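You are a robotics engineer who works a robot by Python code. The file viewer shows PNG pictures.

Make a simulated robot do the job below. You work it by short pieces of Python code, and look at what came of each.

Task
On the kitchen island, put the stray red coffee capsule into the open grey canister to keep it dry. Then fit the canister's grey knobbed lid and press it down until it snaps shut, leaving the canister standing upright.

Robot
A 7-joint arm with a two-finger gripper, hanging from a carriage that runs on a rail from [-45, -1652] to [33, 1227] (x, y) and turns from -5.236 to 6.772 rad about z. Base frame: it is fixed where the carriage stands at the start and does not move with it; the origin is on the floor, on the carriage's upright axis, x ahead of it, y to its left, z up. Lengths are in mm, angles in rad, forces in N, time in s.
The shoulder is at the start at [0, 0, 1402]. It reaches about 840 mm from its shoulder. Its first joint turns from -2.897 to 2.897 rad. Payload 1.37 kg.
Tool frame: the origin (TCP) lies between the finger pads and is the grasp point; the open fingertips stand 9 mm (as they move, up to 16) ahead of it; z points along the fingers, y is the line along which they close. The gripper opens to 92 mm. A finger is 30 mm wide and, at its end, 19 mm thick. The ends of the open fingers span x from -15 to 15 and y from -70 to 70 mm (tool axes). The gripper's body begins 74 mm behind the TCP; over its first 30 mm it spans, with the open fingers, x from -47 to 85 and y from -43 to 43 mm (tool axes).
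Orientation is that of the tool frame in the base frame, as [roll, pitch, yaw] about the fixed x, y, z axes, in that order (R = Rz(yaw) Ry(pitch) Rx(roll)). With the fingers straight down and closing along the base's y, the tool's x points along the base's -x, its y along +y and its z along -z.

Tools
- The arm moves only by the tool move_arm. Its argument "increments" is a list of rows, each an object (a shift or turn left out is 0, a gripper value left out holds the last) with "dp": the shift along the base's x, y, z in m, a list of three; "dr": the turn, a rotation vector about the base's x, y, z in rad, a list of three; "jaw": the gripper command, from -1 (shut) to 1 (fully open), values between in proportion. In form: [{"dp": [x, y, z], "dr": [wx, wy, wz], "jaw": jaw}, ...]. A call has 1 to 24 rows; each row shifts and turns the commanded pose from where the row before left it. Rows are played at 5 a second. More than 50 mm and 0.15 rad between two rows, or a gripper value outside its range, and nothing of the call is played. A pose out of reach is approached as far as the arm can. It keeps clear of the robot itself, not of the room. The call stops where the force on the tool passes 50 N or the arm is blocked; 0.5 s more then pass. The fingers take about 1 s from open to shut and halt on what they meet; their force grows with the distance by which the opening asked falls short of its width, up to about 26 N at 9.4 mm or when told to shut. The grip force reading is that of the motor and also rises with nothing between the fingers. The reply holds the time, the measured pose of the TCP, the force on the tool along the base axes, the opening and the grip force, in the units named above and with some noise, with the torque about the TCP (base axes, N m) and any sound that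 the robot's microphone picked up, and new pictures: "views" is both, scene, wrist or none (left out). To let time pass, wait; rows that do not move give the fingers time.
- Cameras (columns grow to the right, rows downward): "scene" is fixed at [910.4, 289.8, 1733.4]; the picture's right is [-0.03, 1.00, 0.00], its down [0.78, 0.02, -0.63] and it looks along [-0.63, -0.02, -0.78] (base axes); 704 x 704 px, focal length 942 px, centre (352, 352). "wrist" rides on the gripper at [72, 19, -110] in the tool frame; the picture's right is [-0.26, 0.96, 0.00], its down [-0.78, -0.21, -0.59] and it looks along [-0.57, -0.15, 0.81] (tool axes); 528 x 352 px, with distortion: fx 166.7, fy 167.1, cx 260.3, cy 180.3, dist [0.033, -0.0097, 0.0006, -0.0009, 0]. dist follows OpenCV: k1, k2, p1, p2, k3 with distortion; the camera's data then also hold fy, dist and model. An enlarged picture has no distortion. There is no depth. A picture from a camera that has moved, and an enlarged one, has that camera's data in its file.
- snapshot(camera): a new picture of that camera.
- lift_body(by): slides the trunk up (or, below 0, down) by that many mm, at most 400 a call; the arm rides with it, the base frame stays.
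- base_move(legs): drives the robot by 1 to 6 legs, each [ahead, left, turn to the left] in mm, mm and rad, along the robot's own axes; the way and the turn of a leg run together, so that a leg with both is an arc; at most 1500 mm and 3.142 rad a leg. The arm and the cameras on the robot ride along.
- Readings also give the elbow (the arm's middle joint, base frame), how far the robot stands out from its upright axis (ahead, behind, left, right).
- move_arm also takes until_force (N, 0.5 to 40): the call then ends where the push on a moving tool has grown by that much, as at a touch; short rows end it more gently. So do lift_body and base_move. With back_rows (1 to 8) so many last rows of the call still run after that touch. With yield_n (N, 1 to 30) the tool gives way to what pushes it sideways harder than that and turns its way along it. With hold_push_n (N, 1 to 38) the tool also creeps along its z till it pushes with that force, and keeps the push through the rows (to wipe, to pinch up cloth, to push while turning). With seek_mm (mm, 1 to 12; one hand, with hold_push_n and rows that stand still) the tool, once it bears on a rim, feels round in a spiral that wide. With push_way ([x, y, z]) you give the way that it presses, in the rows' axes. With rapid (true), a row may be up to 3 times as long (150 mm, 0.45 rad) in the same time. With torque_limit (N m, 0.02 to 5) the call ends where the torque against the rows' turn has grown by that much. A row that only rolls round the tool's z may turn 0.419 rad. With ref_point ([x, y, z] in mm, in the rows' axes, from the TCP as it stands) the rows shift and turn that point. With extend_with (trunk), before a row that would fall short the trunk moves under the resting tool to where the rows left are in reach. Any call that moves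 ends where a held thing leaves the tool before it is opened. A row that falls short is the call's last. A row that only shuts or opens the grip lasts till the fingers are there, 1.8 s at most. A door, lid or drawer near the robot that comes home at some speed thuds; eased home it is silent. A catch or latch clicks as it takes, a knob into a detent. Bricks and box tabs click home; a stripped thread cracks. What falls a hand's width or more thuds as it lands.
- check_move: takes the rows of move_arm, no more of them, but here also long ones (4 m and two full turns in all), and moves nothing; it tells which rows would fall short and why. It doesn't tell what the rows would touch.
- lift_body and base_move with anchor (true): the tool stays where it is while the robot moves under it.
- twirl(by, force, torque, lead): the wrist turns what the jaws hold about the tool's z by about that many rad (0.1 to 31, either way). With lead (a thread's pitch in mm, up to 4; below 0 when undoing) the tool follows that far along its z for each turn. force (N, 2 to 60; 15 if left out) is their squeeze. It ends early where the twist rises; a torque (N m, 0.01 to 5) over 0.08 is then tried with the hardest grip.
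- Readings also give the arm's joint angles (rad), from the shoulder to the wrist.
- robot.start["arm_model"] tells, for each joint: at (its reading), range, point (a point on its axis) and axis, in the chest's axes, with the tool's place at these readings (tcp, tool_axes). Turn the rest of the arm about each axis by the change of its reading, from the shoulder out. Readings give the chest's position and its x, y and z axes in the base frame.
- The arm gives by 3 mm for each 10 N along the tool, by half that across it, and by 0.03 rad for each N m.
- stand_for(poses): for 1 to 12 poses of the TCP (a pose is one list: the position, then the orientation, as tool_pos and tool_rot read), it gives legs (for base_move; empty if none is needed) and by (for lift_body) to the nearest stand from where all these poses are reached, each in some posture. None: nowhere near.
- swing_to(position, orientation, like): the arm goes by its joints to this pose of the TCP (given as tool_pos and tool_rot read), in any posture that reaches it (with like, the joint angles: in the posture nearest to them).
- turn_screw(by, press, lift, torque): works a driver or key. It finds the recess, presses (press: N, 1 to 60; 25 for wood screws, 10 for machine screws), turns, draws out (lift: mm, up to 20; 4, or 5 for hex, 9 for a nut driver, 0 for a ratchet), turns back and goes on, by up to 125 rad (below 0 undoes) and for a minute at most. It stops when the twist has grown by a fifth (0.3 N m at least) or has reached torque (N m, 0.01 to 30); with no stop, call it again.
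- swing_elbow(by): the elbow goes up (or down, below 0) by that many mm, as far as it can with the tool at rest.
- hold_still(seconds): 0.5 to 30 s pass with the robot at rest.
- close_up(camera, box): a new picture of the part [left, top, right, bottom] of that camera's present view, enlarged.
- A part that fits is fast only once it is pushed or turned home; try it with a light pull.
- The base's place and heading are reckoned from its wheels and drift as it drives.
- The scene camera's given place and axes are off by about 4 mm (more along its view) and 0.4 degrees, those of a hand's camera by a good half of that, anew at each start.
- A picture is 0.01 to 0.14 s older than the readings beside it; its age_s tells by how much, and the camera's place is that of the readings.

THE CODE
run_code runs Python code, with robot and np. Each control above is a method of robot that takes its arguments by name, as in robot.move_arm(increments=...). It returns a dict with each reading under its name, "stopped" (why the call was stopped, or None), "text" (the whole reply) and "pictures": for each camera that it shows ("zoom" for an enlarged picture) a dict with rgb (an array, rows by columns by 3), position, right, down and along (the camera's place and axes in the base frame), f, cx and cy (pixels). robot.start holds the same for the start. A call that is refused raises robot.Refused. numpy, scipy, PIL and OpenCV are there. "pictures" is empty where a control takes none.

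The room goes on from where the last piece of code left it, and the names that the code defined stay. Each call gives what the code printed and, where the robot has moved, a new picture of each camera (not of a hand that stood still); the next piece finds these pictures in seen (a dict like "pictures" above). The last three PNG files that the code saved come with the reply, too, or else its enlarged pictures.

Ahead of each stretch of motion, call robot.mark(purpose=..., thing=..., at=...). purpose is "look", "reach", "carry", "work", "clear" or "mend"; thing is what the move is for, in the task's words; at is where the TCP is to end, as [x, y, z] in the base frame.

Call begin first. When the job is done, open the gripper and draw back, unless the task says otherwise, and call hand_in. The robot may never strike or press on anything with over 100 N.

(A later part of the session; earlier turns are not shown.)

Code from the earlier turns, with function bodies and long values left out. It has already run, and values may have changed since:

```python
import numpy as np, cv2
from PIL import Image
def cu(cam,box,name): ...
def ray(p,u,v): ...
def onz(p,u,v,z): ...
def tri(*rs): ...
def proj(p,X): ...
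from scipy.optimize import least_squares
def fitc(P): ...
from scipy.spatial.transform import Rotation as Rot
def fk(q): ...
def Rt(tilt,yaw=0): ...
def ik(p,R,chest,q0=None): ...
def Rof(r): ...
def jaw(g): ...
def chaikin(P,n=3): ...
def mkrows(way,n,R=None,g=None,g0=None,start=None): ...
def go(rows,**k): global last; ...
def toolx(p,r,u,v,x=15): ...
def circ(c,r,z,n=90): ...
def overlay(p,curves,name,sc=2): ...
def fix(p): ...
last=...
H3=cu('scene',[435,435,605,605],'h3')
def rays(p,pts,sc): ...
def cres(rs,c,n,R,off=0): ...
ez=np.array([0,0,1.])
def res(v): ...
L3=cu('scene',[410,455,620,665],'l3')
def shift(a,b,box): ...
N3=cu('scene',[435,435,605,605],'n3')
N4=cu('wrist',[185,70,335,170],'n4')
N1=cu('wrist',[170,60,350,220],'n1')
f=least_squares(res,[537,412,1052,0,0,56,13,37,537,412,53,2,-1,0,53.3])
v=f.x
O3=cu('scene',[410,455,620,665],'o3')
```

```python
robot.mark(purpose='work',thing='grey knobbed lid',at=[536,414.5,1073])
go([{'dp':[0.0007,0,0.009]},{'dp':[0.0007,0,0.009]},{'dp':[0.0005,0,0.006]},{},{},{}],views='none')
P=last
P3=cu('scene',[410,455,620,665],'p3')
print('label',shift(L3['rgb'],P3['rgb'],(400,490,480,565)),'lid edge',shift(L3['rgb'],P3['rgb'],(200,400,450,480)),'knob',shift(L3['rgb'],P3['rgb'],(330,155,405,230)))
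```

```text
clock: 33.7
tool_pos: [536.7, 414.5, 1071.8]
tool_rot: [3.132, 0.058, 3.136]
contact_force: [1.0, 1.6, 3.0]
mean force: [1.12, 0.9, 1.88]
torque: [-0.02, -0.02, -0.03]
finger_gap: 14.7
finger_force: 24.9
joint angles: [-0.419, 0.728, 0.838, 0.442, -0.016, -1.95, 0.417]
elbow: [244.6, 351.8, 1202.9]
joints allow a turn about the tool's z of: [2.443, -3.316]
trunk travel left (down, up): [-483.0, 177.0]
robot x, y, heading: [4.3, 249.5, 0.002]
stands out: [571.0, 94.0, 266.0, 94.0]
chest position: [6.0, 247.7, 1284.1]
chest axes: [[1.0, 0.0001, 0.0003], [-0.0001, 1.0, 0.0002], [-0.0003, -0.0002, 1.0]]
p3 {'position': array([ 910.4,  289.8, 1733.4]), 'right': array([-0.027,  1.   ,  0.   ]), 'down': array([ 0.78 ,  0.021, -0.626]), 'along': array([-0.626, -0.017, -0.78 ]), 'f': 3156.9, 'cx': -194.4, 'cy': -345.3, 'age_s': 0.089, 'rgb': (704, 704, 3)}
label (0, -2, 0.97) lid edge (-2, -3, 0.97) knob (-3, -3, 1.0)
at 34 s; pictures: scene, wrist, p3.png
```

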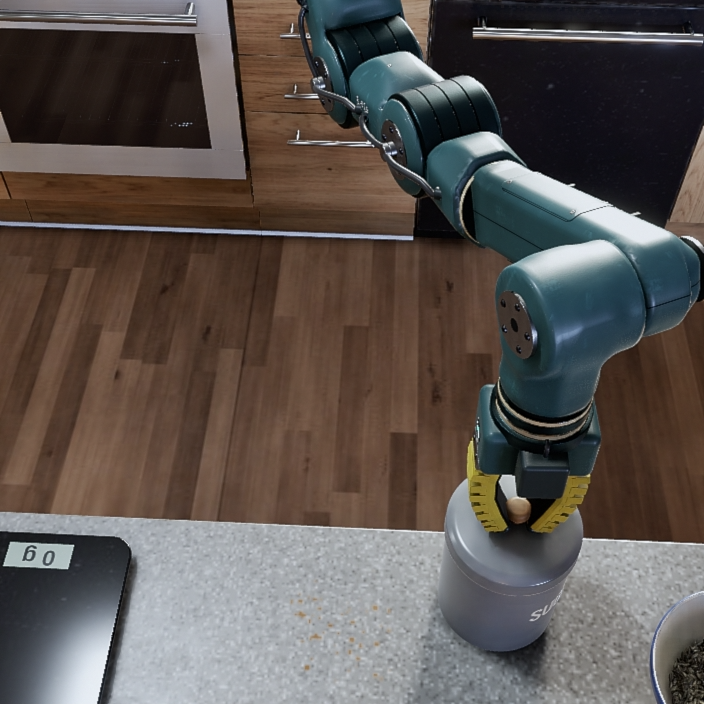

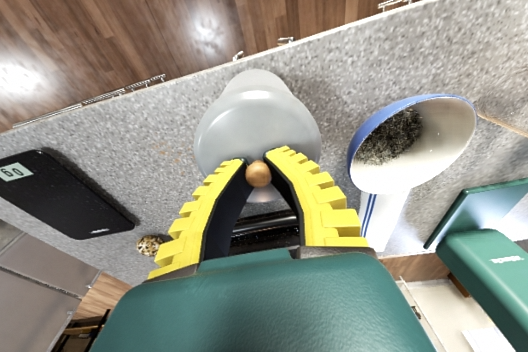

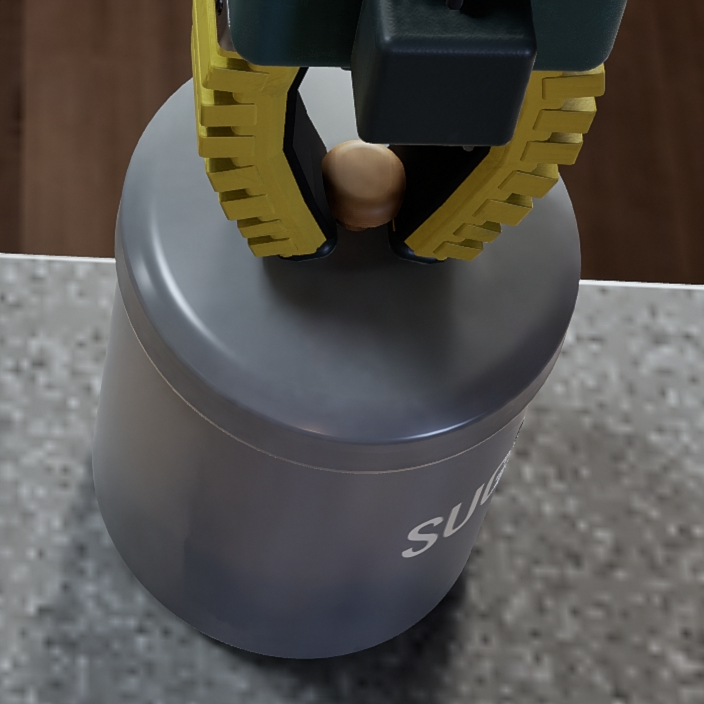

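```python
robot.mark(purpose='work',thing='grey knobbed lid',at=[536.5,414.8,1073])
go([{'dp':[0.0004,0.0004,0.0012]},{'dp':[0.0001,0.0001,0.001]},{},{},{}],views='none')
Q=last
Q3=cu('scene',[410,455,620,665],'q3')
print('label',shift(L3['rgb'],Q3['rgb'],(400,490,480,565)),'lid edge',shift(L3['rgb'],Q3['rgb'],(200,400,450,480)),'knob',shift(L3['rgb'],Q3['rgb'],(330,155,405,230)))
```

```text
clock: 34.8
tool_pos: [536.5, 414.2, 1072.8]
tool_rot: [3.134, 0.054, 3.139]
contact_force: [0.6, -0.3, -2.0]
mean force: [0.48, 0.24, -1.03]
torque: [-0.02, 0.01, 0.02]
finger_gap: 14.3
finger_force: 26.2
joint angles: [-0.421, 0.738, 0.829, 0.435, -0.016, -1.951, 0.419]
elbow: [243.9, 356.2, 1207.5]
joints allow a turn about the tool's z of: [2.443, -3.316]
trunk travel left (down, up): [-483.0, 177.0]
robot x, y, heading: [4.3, 249.5, 0.002]
stands out: [571.0, 94.0, 268.0, 94.0]
chest position: [5.7, 247.5, 1284.1]
chest axes: [[1.0, 0.0, -0.0001], [0.0, 1.0, 0.0], [0.0001, 0.0, 1.0]]
q3 {'position': array([ 910.4,  289.8, 1733.4]), 'right': array([-0.027,  1.   ,  0.   ]), 'down': array([ 0.78 ,  0.021, -0.626]), 'along': array([-0.626, -0.017, -0.78 ]), 'f': 3156.9, 'cx': -194.4, 'cy': -345.3, 'age_s': 0.091, 'rgb': (704, 704, 3)}
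label (1, -2, 0.99) lid edge (2, -4, 0.96) knob (1, -4, 0.99)
at 35 s; pictures: scene, wrist, q3.png
```

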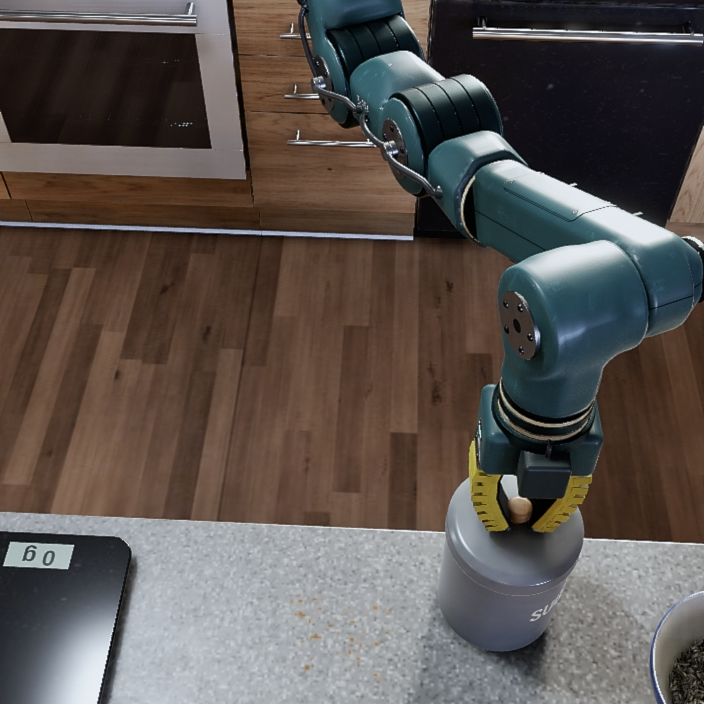

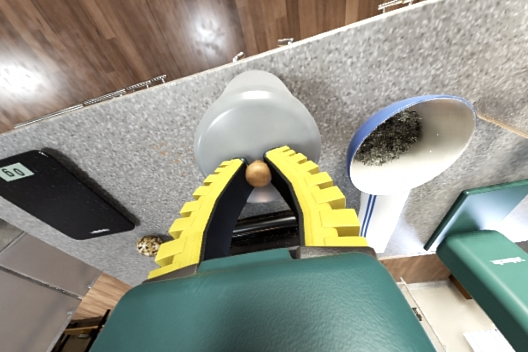

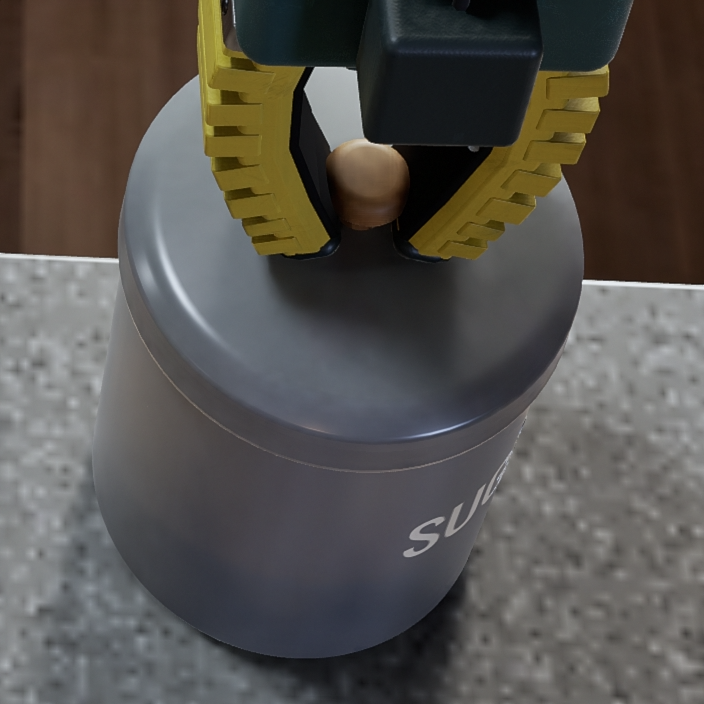

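```python
rows,X=mkrows([(535,414,1115),(510,405,1160)],5,R=Rt(0.22))
w=Rot.from_matrix(Rt(0.22)@Rof(last).T).as_rotvec()
for i,a in enumerate([0,0.15,0.3,0.35,0.2]): rows[i]['dr']=[float(x) for x in w*a]
t=robot.check_move(increments=rows)['text'];print(t)
robot.mark(purpose='clear',thing='grey knobbed lid',at=[510,405,1160] if t.startswith('every') else [536,414,1173])
if t.startswith('every'):
    go([{'jaw':jaw(50)}]+rows,views='none')
else:
    go([{'jaw':jaw(50)}],views='none');last=robot.lift_body(by=100);print(last['text'])
R3=cu('scene',[410,455,620,665],'r3')
R1=cu('wrist',[170,60,350,220],'r1')
print('label',shift(L3['rgb'],R3['rgb'],(400,490,480,565)),'lid edge',shift(L3['rgb'],R3['rgb'],(200,400,450,480)),'knob',shift(L3['rgb'],R3['rgb'],(338,155,398,220)))
```

```text
every row is in reach
clock: 36.9
tool_pos: [507.9, 404.7, 1159.1]
tool_rot: [3.137, 0.224, -3.137]
contact_force: [0.1, 0.0, -0.5]
torque: [-0.01, 0.0, 0.0]
finger_gap: 50.7
finger_force: 2.5
joint angles: [-0.459, 0.56, 1.225, 0.449, -0.106, -2.03, 0.398]
elbow: [210.7, 345.7, 1217.3]
joints allow a turn about the tool's z of: [2.618, -3.316]
trunk travel left (down, up): [-483.0, 177.0]
robot x, y, heading: [4.2, 249.5, 0.002]
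stands out: [529.0, 94.0, 259.0, 94.0]
chest position: [5.7, 247.6, 1284.1]
chest axes: [[1.0, 0.0001, 0.0], [-0.0001, 1.0, 0.0], [0.0, 0.0, 1.0]]
heard: pop
r3 {'position': array([ 910.4,  289.8, 1733.4]), 'right': array([-0.027,  1.   ,  0.   ]), 'down': array([ 0.78 ,  0.021, -0.626]), 'along': array([-0.626, -0.017, -0.78 ]), 'f': 3156.9, 'cx': -194.4, 'cy': -345.3, 'age_s': 0.096, 'rgb': (704, 704, 3)}
r1 {'position': array([ 414.3,  423.4, 1251.4]), 'right': array([0.251, 0.966, 0.061]), 'down': array([ 0.629, -0.211,  0.748]), 'along': array([ 0.736, -0.149, -0.661]), 'f': 373.7, 'cx': 264.2, 'cy': 265.5, 'age_s': 0.097, 'rgb': (354, 528, 3)}
label (0, 0, 0.98) lid edge (-1, -2, 0.94) knob (-1, -3, 0.96)
at 37 s; pictures: scene, wrist, r3.png, r1.png
```

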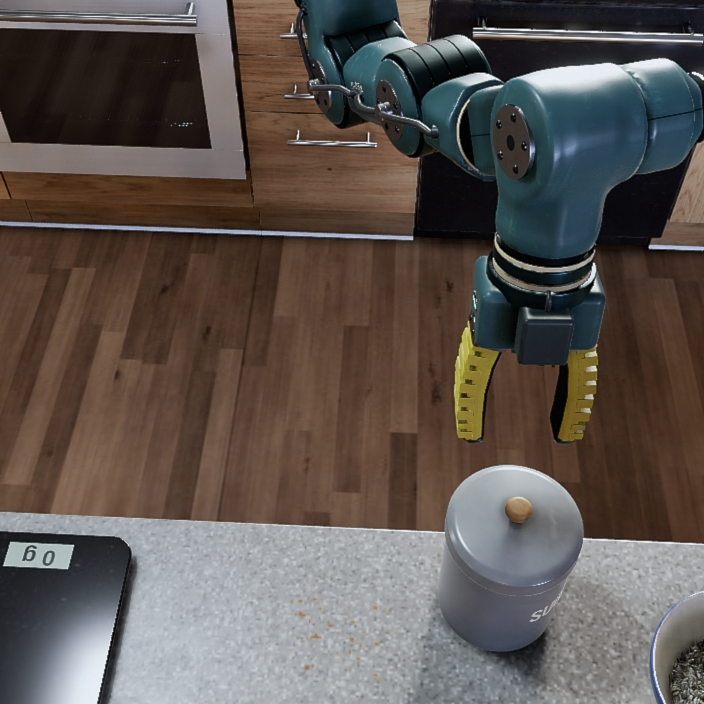

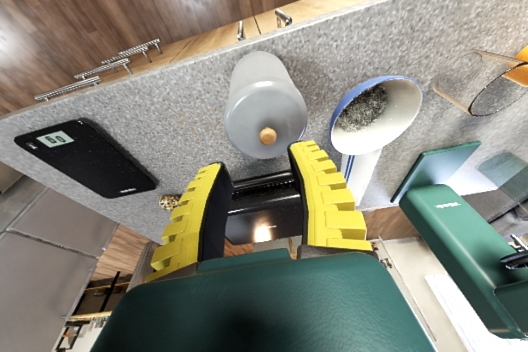

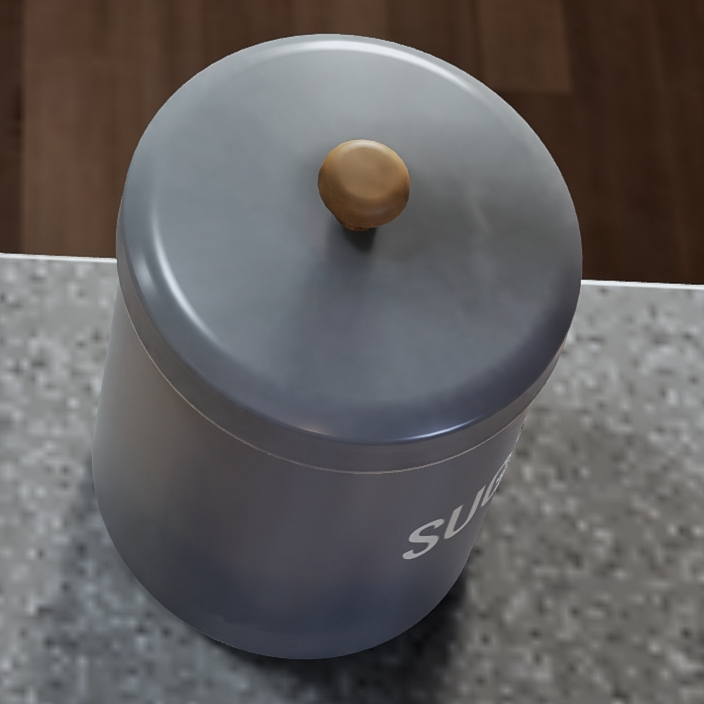

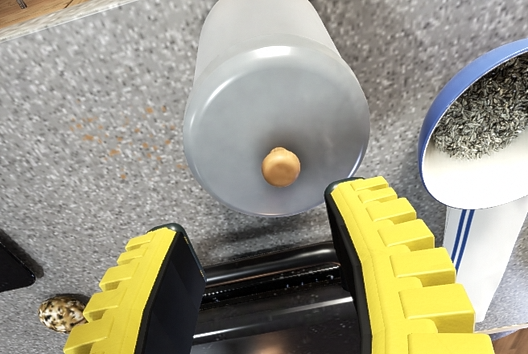

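```python
rows,X=mkrows([(535.7,414.2,1118),(535.7,414.2,1073.8)],6,R=Rt(0.02))
w=Rot.from_matrix(Rt(0.02)@Rof(last).T).as_rotvec()
for i,a in enumerate([0.15,0.3,0.3,0.25,0,0]): rows[i]['dr']=[float(x) for x in w*a]
t=robot.check_move(increments=rows+[{'dp':[0,0,0.021]}])['text'];print(t)
if t.startswith('every'):
    robot.mark(purpose='mend',thing='grey knobbed lid',at=[535.7,414.2,1074])
    go(rows,views='none')
    S3=cu('scene',[410,455,620,665],'s3')
    S1=cu('wrist',[170,60,350,220],'s1')
```

```text
every row is in reach
clock: 38.5
tool_pos: [536.3, 415.1, 1072.6]
tool_rot: [-3.133, 0.022, 3.138]
contact_force: [-0.3, -0.3, 1.5]
torque: [-0.03, -0.05, -0.01]
finger_gap: 50.7
finger_force: 1.9
joint angles: [-0.422, 0.808, 0.859, 0.258, -0.017, -1.911, 0.421]
elbow: [249.9, 355.2, 1225.1]
joints allow a turn about the tool's z of: [2.443, -3.316]
trunk travel left (down, up): [-483.0, 177.0]
robot x, y, heading: [4.3, 249.5, 0.002]
stands out: [576.0, 94.0, 271.0, 94.0]
chest position: [5.8, 247.6, 1284.1]
chest axes: [[1.0, 0.0001, 0.0001], [-0.0001, 1.0, 0.0], [-0.0001, 0.0, 1.0]]
s3 {'position': array([ 910.4,  289.8, 1733.4]), 'right': array([-0.027,  1.   ,  0.   ]), 'down': array([ 0.78 ,  0.021, -0.626]), 'along': array([-0.626, -0.017, -0.78 ]), 'f': 3156.9, 'cx': -194.4, 'cy': -345.3, 'age_s': 0.116, 'rgb': (704, 704, 3)}
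s1 {'position': array([ 462.9,  435.7, 1181.8]), 'right': array([ 0.266,  0.964, -0.002]), 'down': array([ 0.767, -0.211,  0.606]), 'along': array([ 0.584, -0.163, -0.795]), 'f': 373.7, 'cx': 264.2, 'cy': 265.5, 'age_s': 0.117, 'rgb': (354, 528, 3)}
at 38 s; pictures: scene, wrist, s3.png, s1.png
```

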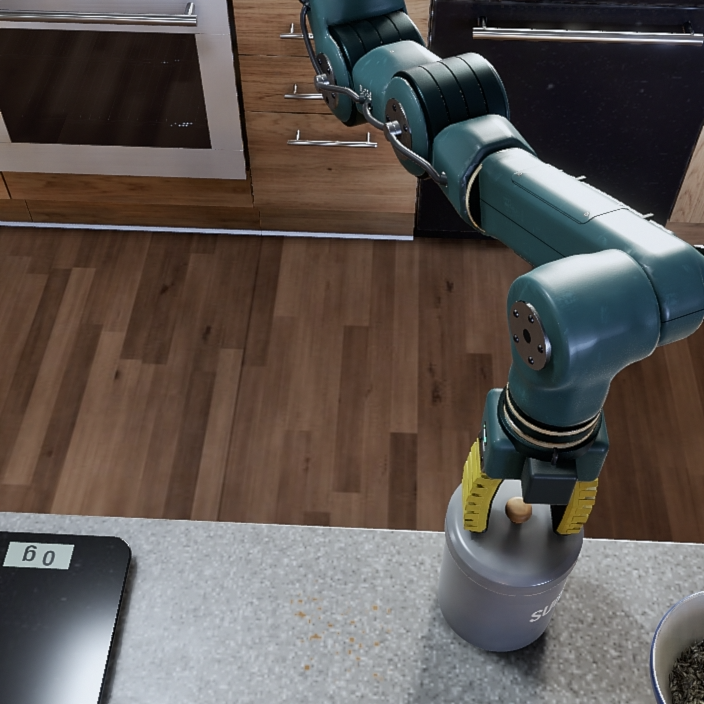

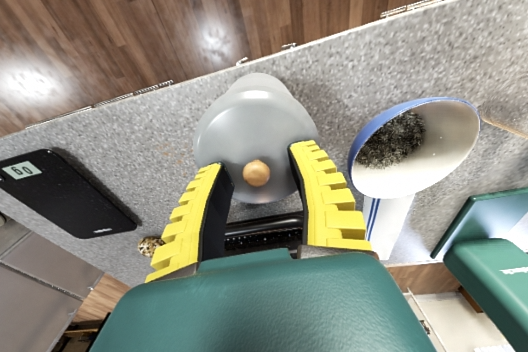

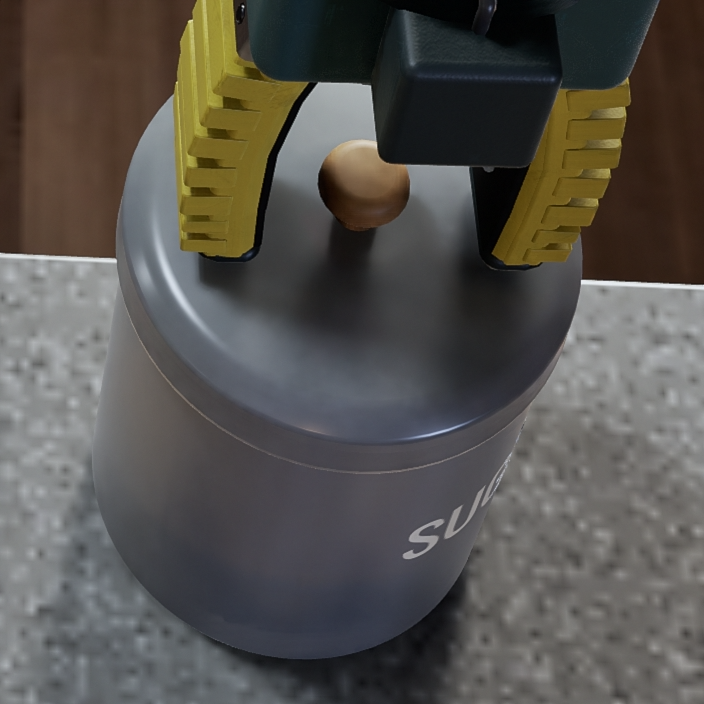

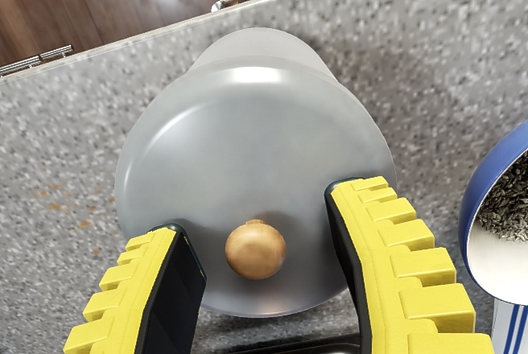

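```python
robot.mark(purpose='mend',thing='grey knobbed lid',at=[536,414,1093])
go([{'dp':[-0.0002,-0.0012,0.0012],'jaw':jaw(35)},{'jaw':-1},{'dp':[0,0,0.005]},{'dp':[0,0,0.009]},{'dp':[0,0,0.006]}],views='none')
T=last
T3=cu('scene',[435,435,605,605],'t3')
T4=cu('wrist',[185,70,335,170],'t4')
T1=cu('wrist',[170,60,350,220],'t1')
Image.fromarray(T4['rgb']).resize((1584,1062),Image.BICUBIC).save('t4b.png')
Image.fromarray(T3['rgb']).resize((1408,1408),Image.BICUBIC).save('t3b.png')
Image.fromarray(T1['rgb']).resize((1584,1062),Image.BICUBIC).save('t1b.png')
```

```text
clock: 40.2
tool_pos: [535.4, 413.4, 1095.6]
tool_rot: [-3.136, 0.021, 3.138]
contact_force: [0.2, 0.1, -0.2]
torque: [0.0, -0.03, -0.02]
finger_gap: 13.0
finger_force: 27.2
joint angles: [-0.419, 0.85, 0.864, 0.253, -0.014, -1.95, 0.417]
elbow: [252.9, 355.2, 1237.5]
joints allow a turn about the tool's z of: [2.443, -3.316]
trunk travel left (down, up): [-483.0, 177.0]
robot x, y, heading: [4.3, 249.5, 0.002]
stands out: [575.0, 94.0, 269.0, 94.0]
chest position: [5.7, 247.6, 1284.1]
chest axes: [[1.0, 0.0001, -0.0001], [-0.0001, 1.0, 0.0], [0.0001, 0.0, 1.0]]
t3 {'position': array([ 910.4,  289.8, 1733.4]), 'right': array([-0.027,  1.   ,  0.   ]), 'down': array([ 0.78 ,  0.021, -0.626]), 'along': array([-0.626, -0.017, -0.78 ]), 'f': 3899.7, 'cx': -343.7, 'cy': -343.7, 'age_s': 0.103, 'rgb': (704, 704, 3)}
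t4 {'position': array([ 462.4,  433.8, 1204.1]), 'right': array([ 0.266,  0.964, -0.   ]), 'down': array([ 0.767, -0.211,  0.606]), 'along': array([ 0.584, -0.161, -0.795]), 'f': 590.5, 'cx': 264.6, 'cy': 387.9, 'age_s': 0.104, 'rgb': (354, 528, 3)}
t1 {'position': array([ 462.4,  433.8, 1204.1]), 'right': array([ 0.266,  0.964, -0.   ]), 'down': array([ 0.767, -0.211,  0.606]), 'along': array([ 0.584, -0.161, -0.795]), 'f': 373.7, 'cx': 264.2, 'cy': 265.5, 'age_s': 0.104, 'rgb': (354, 528, 3)}
at 40 s; pictures: scene, wrist, t4b.png, t3b.png, t1b.png
```

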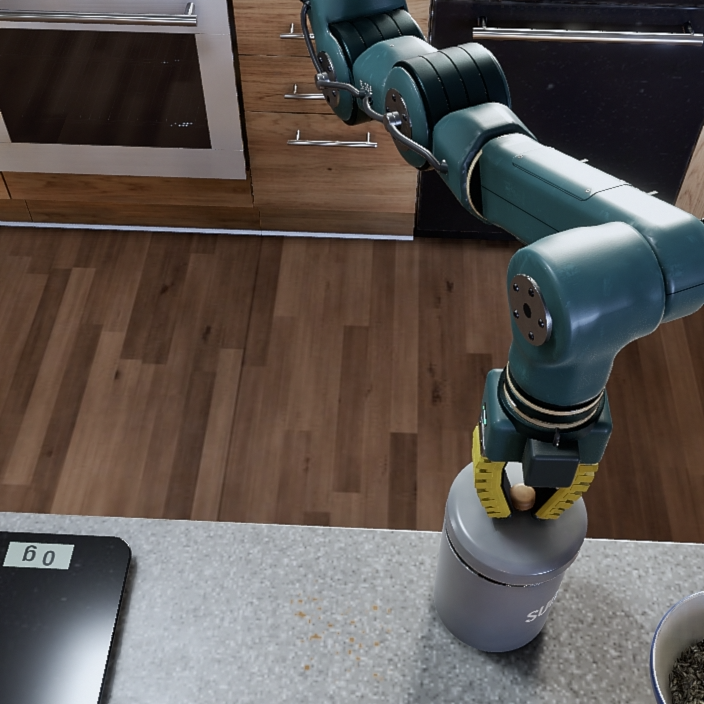

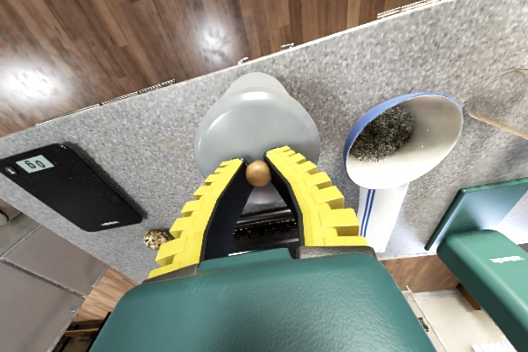

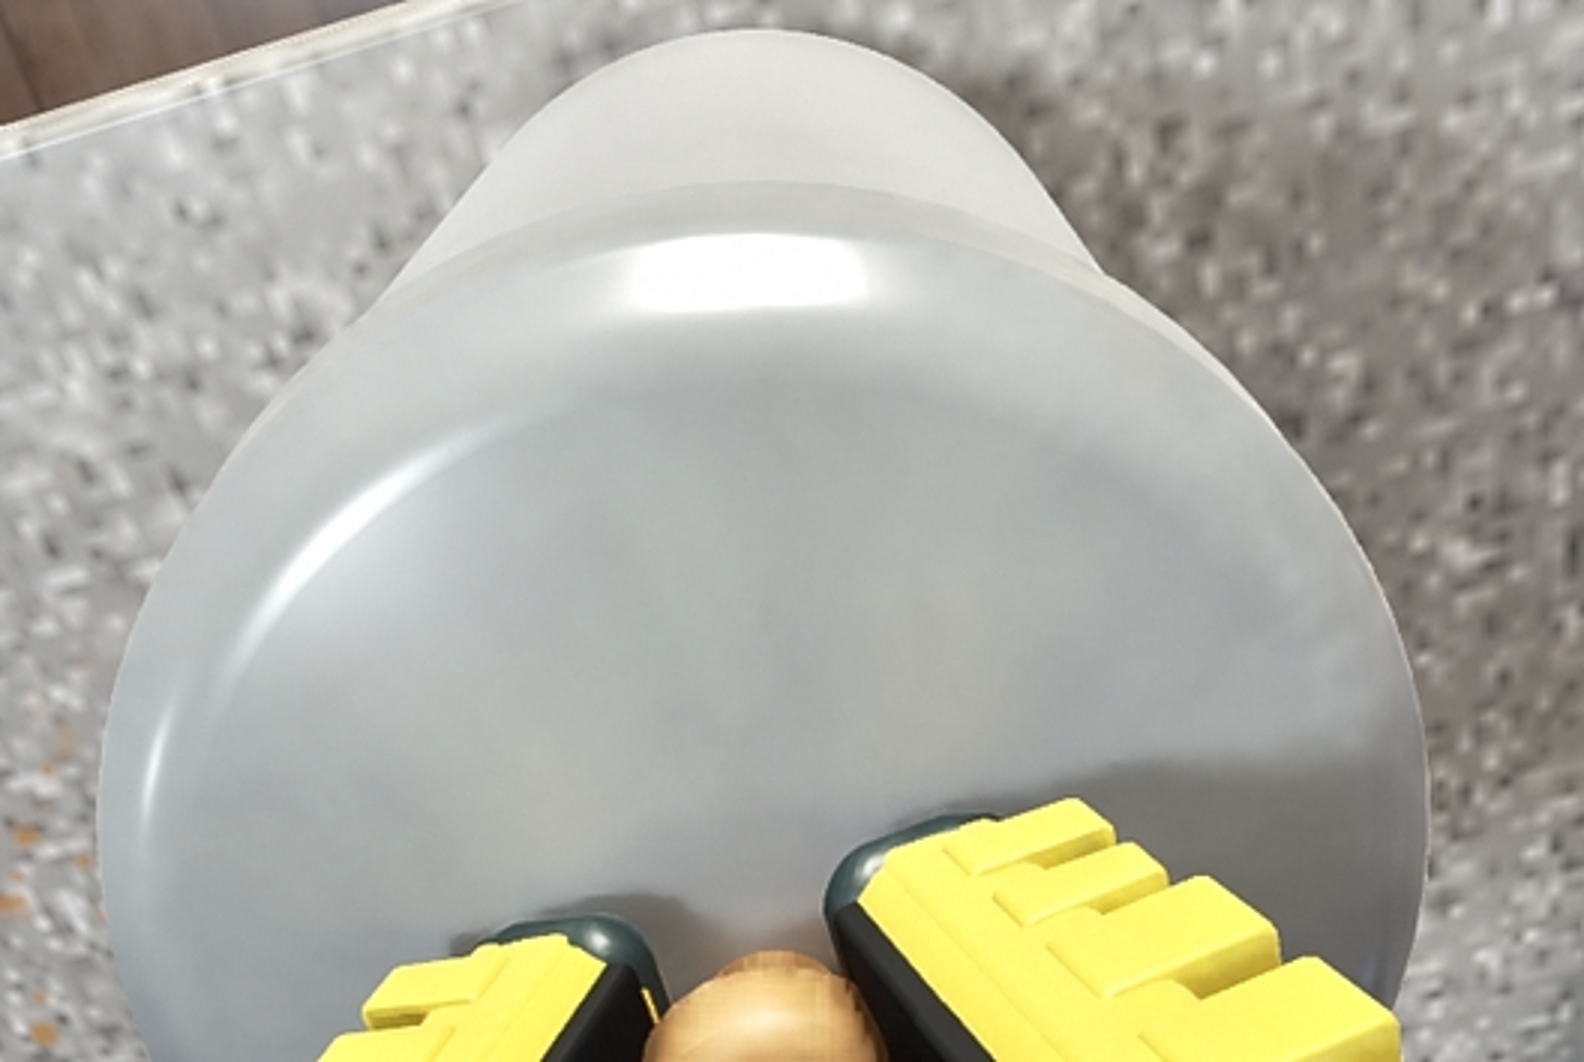

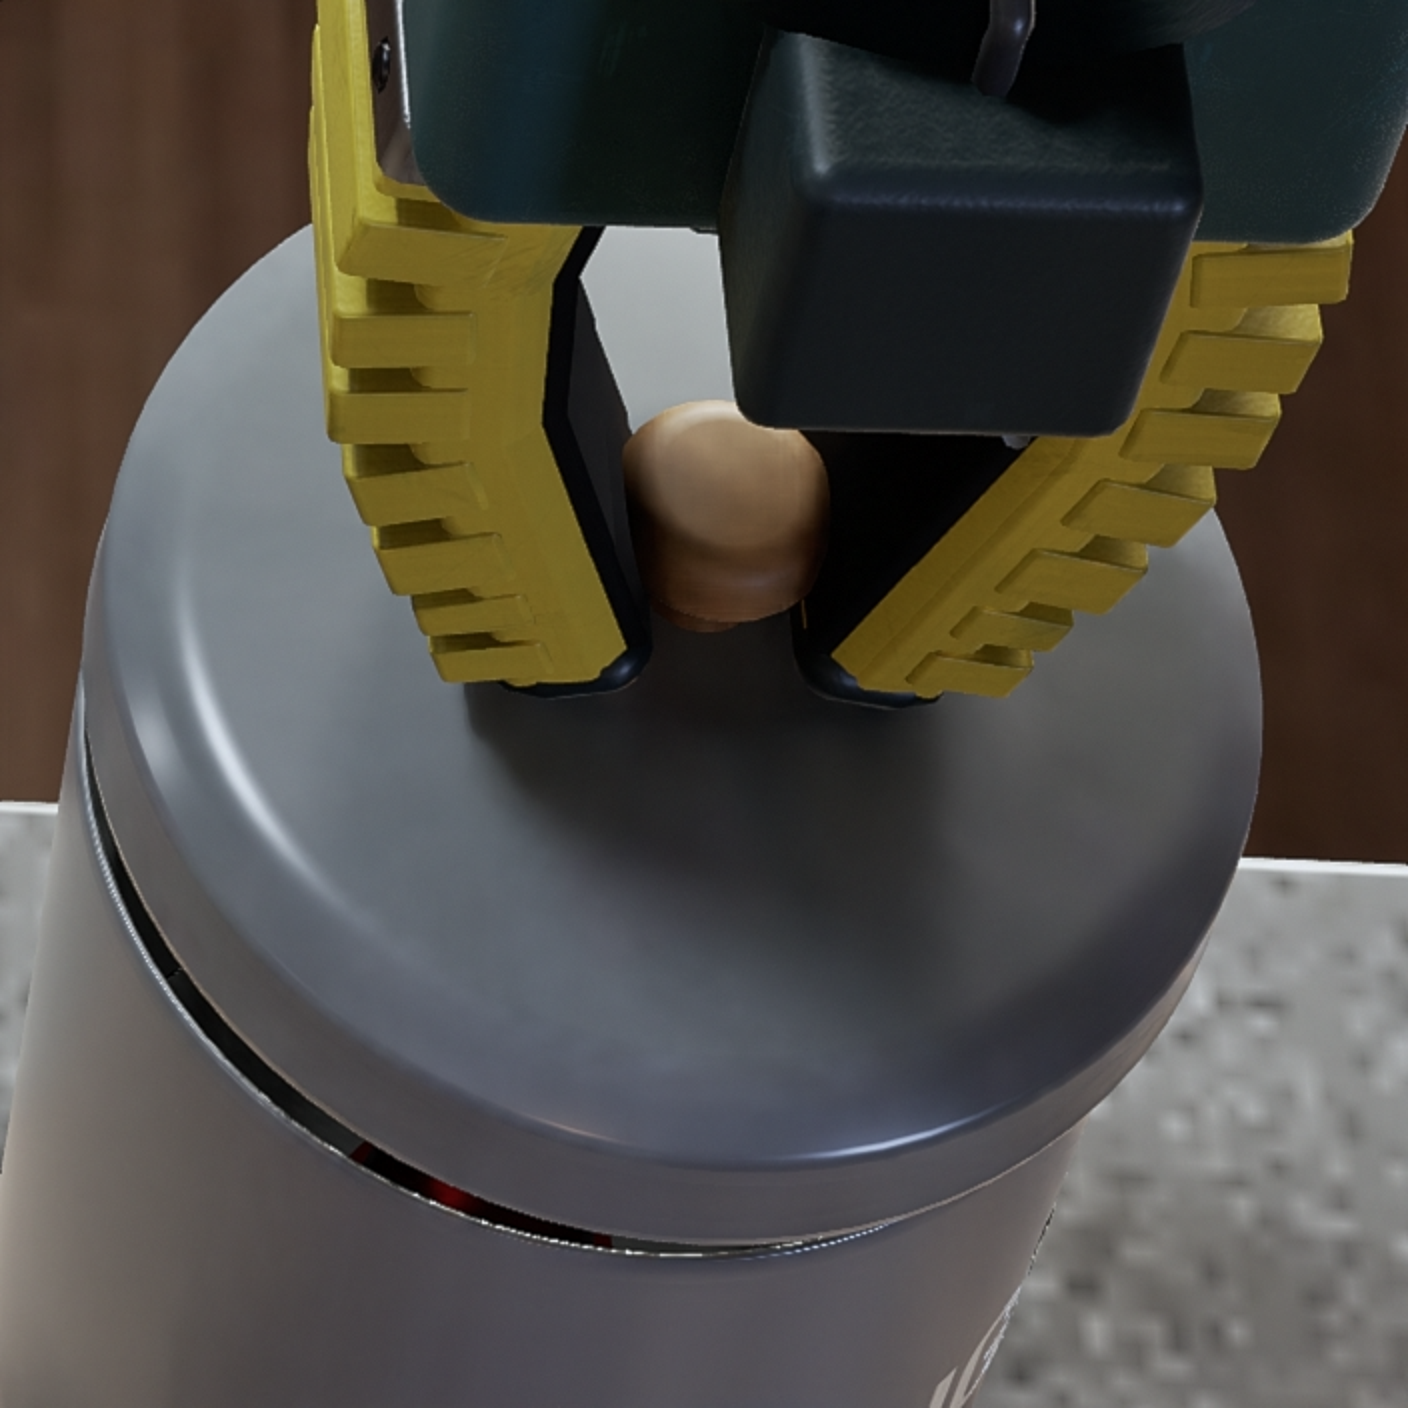

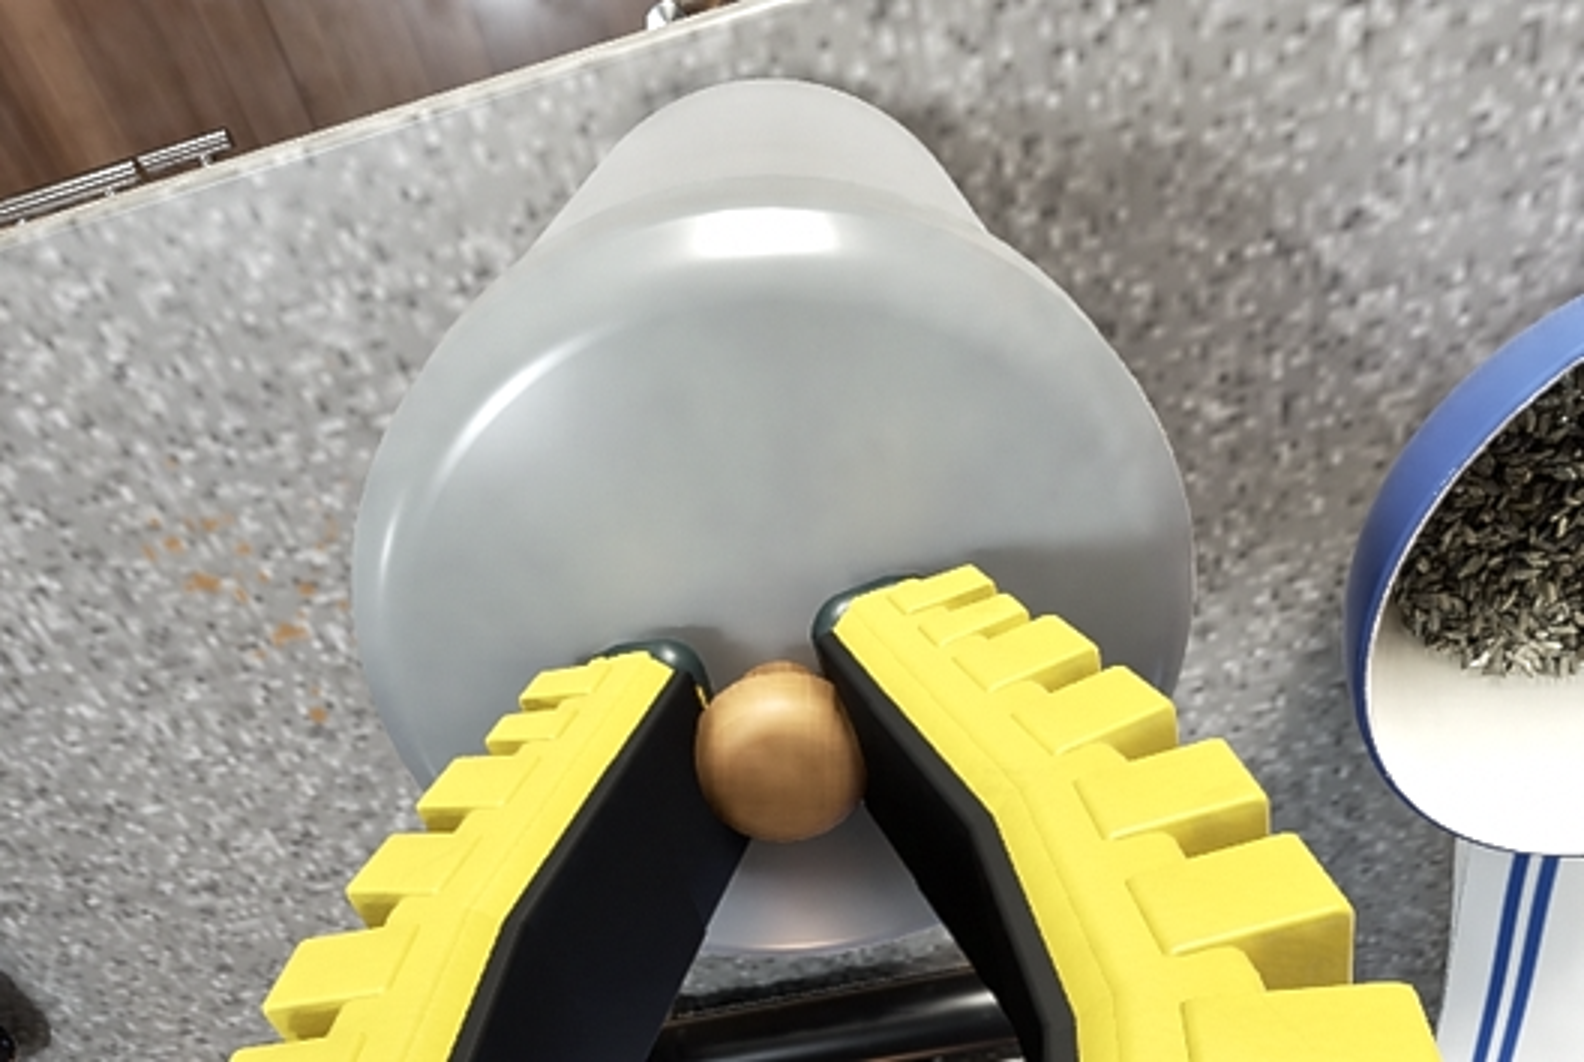

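```python
T5=cu('scene',[410,455,620,665],'t5')
print('label',shift(R3['rgb'],T5['rgb'],(400,490,480,565)),'base',shift(R3['rgb'],T5['rgb'],(200,620,420,675)))
Sb=rays(T3,[(82,670),(87,735),(115,840),(180,965),(260,1056),(365,1139),(480,1195),(610,1234),(750,1243),(900,1219),(1000,1177),(1090,1110),(1150,1042)],2)
St=rays(T3,[(312,222),(230,287),(165,370),(125,455),(1215,508),(1245,595),(1263,720),(1248,830)],2)
Sk=rays(T3,[(726,511)],2)
Wb=rays(T4,[(362,316),(300,371),(250,428),(480,243),(600,200),(1105,273),(1180,327),(1250,395),(1000,222),(770,181)],3)
Wt=rays(T4,[(97,820),(115,690),(160,570),(105,930),(138,1055),(1429,810),(1416,680),(1380,575),(1420,920)],3)+rays(T1,[(800,954),(900,942),(720,951)],3)
Wk=rays(T1,[(780,756)],3)
Wside=rays(T4,[(380,295),(460,180),(1100,265),(1040,177)],3)
Wbase=rays(T4,[(760,29),(660,42),(560,88),(860,44),(950,92)],3)
Srim=rays(T3,[(95,840),(135,935),(200,1035),(280,1112),(350,1162),(480,1223),(610,1251),(700,1255),(800,1246),(880,1228)],2)
SrimN=rays(H3,[(130,830),(170,925),(235,1025),(310,1098),(400,1157),(520,1210),(660,1242),(750,1245),(850,1232),(950,1200)],2)
print(fitc(np.array([o+d*(1048-o[2])/d[2] for o,d in Srim]))[:2],fitc(np.array([o+d*(1048-o[2])/d[2] for o,d in SrimN]))[:2])
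for rs in (Srim,SrimN): print(least_squares(lambda c:cres(rs,np.r_[c,1048],ez,52.93),[537,412]).x)
Sbase=[]
f=least_squares(lambda v:np.r_[res(v),5*(v[10]-52.93),5*(v[14]-53.3)],[537,412,1052,0,0,56,13,37,537,412,53,2,-1,0,53.3])
print(f.x,np.abs(f.fun).max(),f.fun.std())
v=f.x;print('lid bottom rel. rim',v[:3]-[v[8],v[9],1048],'tilt',v[3:5])
```

```text
t5 {'position': array([ 910.4,  289.8, 1733.4]), 'right': array([-0.027,  1.   ,  0.   ]), 'down': array([ 0.78 ,  0.021, -0.626]), 'along': array([-0.626, -0.017, -0.78 ]), 'f': 3156.9, 'cx': -194.4, 'cy': -345.3, 'age_s': 0.103, 'rgb': (704, 704, 3)}
label (-14, 1, 0.98) base (-14, 2, 0.97)
(array([537.028, 408.994]), np.float64(54.08294223529789)) (array([535.734, 412.38 ]), np.float64(54.08633313435347))
[538.212 408.389]
[536.946 411.803]
[ 538.828  410.215 1057.149   -0.003    0.033   55.302   16.111   38.838  538.09   408.121   52.936    3.307   -0.741   -0.427   53.305] 1.1596452917425637 0.28298371848862147
lid bottom rel. rim [0.738 2.094 9.149] tilt [-0.003  0.033]
at 40 s; pictures: t5.png
```

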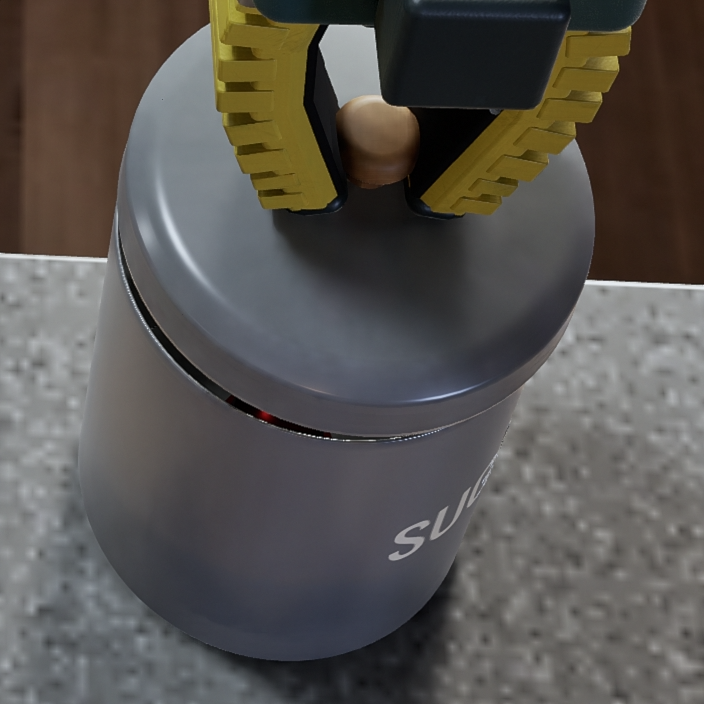

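```python
robot.mark(purpose='mend',thing='grey knobbed lid',at=[535.5,410.7,1070])
go([{'dp':[-0.0003,-0.0029,-0.002],'dr':[0.028,0.003,0]},{'dp':[0,0,-0.004]},{'dp':[0,0,-0.004]},{'dp':[0,0,-0.005]},{'dp':[0,0,-0.005]}],until_force=5,views='none')
if last['tool_pos'][2]<1078:
    robot.mark(purpose='work',thing='grey knobbed lid',at=[535.5,410.7,1070])
    go([{'dp':[0,0,0]}]*8,hold_push_n=36,push_way=[-0.06,0,-1],views='none')
U=last
U3=cu('scene',[410,455,620,665],'u3')
U1=cu('wrist',[170,60,350,220],'u1')
print('label',shift(L3['rgb'],U3['rgb'],(400,490,480,565)),'lid edge',shift(L3['rgb'],U3['rgb'],(200,400,450,480)))
```

```text
clock: 41.6
tool_pos: [536.6, 412.5, 1076.2]
tool_rot: [3.116, 0.02, 3.137]
contact_force: [-0.3, -0.1, -1.5]
torque: [-0.03, 0.02, 0.01]
finger_gap: 13.0
finger_force: 27.0
joint angles: [-0.401, 0.784, 0.887, 0.278, 0.017, -1.92, 0.414]
elbow: [246.0, 351.1, 1225.0]
joints allow a turn about the tool's z of: [2.443, -3.316]
trunk travel left (down, up): [-483.0, 177.0]
robot x, y, heading: [4.3, 249.5, 0.002]
stands out: [576.0, 94.0, 260.0, 94.0]
chest position: [5.7, 247.6, 1284.1]
chest axes: [[1.0, 0.0001, 0.0], [-0.0001, 1.0, 0.0], [0.0, 0.0, 1.0]]
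clock: 43.5
tool_pos: [538.0, 411.4, 1069.0]
tool_rot: [3.11, 0.029, 3.134]
contact_force: [-10.7, -4.1, 36.3]
mean force: [-7.07, -1.95, 24.14]
torque: [-0.09, 0.37, -0.04]
finger_gap: 16.0
finger_force: 24.5
joint angles: [-0.401, 0.75, 0.902, 0.295, 0.016, -1.908, 0.414]
elbow: [246.2, 350.7, 1217.2]
joints allow a turn about the tool's z of: [2.443, -3.316]
trunk travel left (down, up): [-483.0, 177.0]
robot x, y, heading: [4.2, 249.5, 0.002]
stands out: [575.0, 94.0, 259.0, 94.0]
chest position: [6.5, 247.8, 1284.2]
chest axes: [[1.0, 0.0001, 0.0009], [-0.0001, 1.0, 0.0003], [-0.0009, -0.0003, 1.0]]
heard: snap
u3 {'position': array([ 910.4,  289.8, 1733.4]), 'right': array([-0.027,  1.   ,  0.   ]), 'down': array([ 0.78 ,  0.021, -0.626]), 'along': array([-0.626, -0.017, -0.78 ]), 'f': 3156.9, 'cx': -194.4, 'cy': -345.3, 'age_s': 0.11, 'rgb': (704, 704, 3)}
u1 {'position': array([ 462.5,  427.5, 1177.7]), 'right': array([0.27 , 0.962, 0.036]), 'down': array([ 0.76 , -0.235,  0.606]), 'along': array([ 0.591, -0.136, -0.795]), 'f': 373.7, 'cx': 264.2, 'cy': 265.5, 'age_s': 0.111, 'rgb': (354, 528, 3)}
label (-13, 3, 0.97) lid edge (-15, 4, 0.96)
at 44 s; pictures: scene, wrist, u3.png, u1.png
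```

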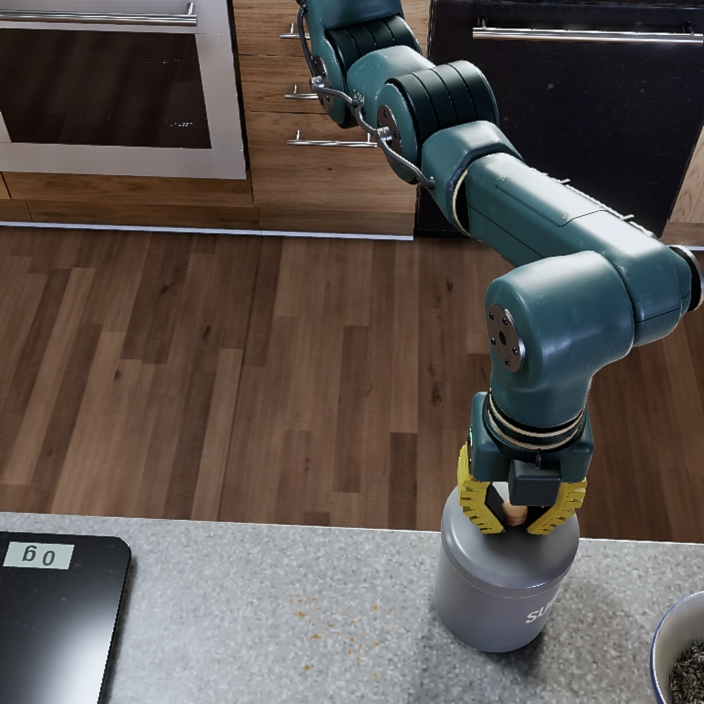

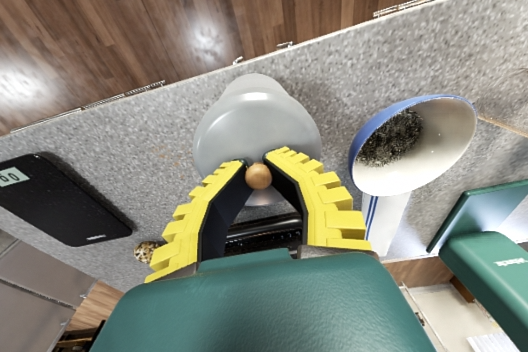

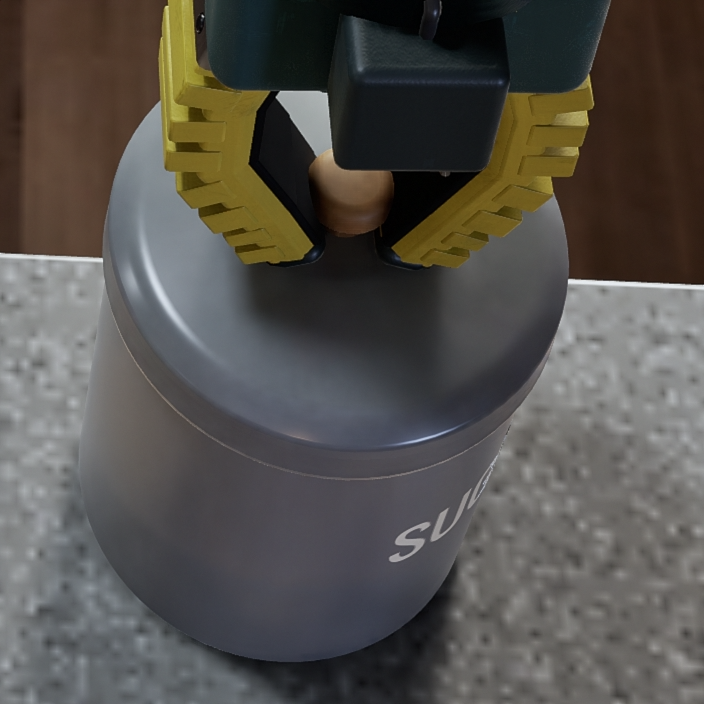

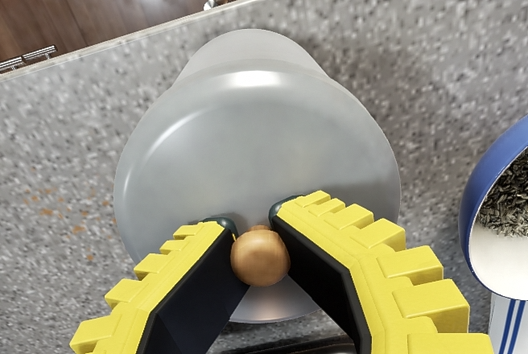

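```python
robot.mark(purpose='clear',thing='grey knobbed lid',at=[537,411,1072])
go([{'dp':[0,-0.0002,0.009]},{'dp':[0,-0.0002,0.0085]},{},{}],views='none')
if last['mean force'][2]>5 and 'pop' not in last['text']:
    go([{'jaw':jaw(44)}],views='none')
V=last
V3=cu('scene',[410,455,620,665],'v3')
V1=cu('wrist',[170,60,350,220],'v1')
print('label',shift(U3['rgb'],V3['rgb'],(385,490,465,565)),'lid edge',shift(U3['rgb'],V3['rgb'],(190,400,440,485)))
```

```text
clock: 44.4
tool_pos: [536.5, 411.0, 1070.6]
tool_rot: [3.117, 0.027, 3.135]
contact_force: [2.0, -0.3, 6.5]
mean force: [1.87, -0.72, 8.35]
torque: [-0.1, 0.05, -0.01]
finger_gap: 15.4
finger_force: 24.5
joint angles: [-0.403, 0.763, 0.894, 0.29, 0.014, -1.913, 0.414]
elbow: [244.3, 348.2, 1220.9]
joints allow a turn about the tool's z of: [2.443, -3.316]
trunk travel left (down, up): [-483.0, 177.0]
robot x, y, heading: [4.3, 249.5, 0.002]
stands out: [575.0, 94.0, 260.0, 94.0]
chest position: [6.3, 247.7, 1283.9]
chest axes: [[1.0, 0.0001, 0.0006], [-0.0001, 1.0, 0.0001], [-0.0006, -0.0001, 1.0]]
clock: 45.6
tool_pos: [536.0, 412.1, 1073.9]
tool_rot: [3.118, 0.028, 3.136]
contact_force: [-1.2, 1.5, 5.8]
mean force: [0.29, 1.32, 4.36]
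torque: [-0.15, 0.01, -0.02]
finger_gap: 45.0
finger_force: 1.3
joint angles: [-0.405, 0.768, 0.894, 0.29, 0.009, -1.918, 0.415]
elbow: [246.6, 351.3, 1222.2]
joints allow a turn about the tool's z of: [2.443, -3.316]
trunk travel left (down, up): [-483.0, 177.0]
robot x, y, heading: [4.3, 249.5, 0.002]
stands out: [575.0, 94.0, 262.0, 94.0]
chest position: [6.0, 247.8, 1284.1]
chest axes: [[1.0, 0.0001, 0.0003], [-0.0001, 1.0, 0.0003], [-0.0003, -0.0003, 1.0]]
v3 {'position': array([ 910.4,  289.8, 1733.4]), 'right': array([-0.027,  1.   ,  0.   ]), 'down': array([ 0.78 ,  0.021, -0.626]), 'along': array([-0.626, -0.017, -0.78 ]), 'f': 3156.9, 'cx': -194.4, 'cy': -345.3, 'age_s': 0.111, 'rgb': (704, 704, 3)}
v1 {'position': array([ 461.5,  429.4, 1182.9]), 'right': array([0.268, 0.963, 0.028]), 'down': array([ 0.763, -0.23 ,  0.605]), 'along': array([ 0.589, -0.14 , -0.796]), 'f': 373.7, 'cx': 264.2, 'cy': 265.5, 'age_s': 0.112, 'rgb': (354, 528, 3)}
label (-8, -5, 0.89) lid edge (-20, -5, 0.9)
at 46 s; pictures: scene, wrist, v3.png, v1.png
```

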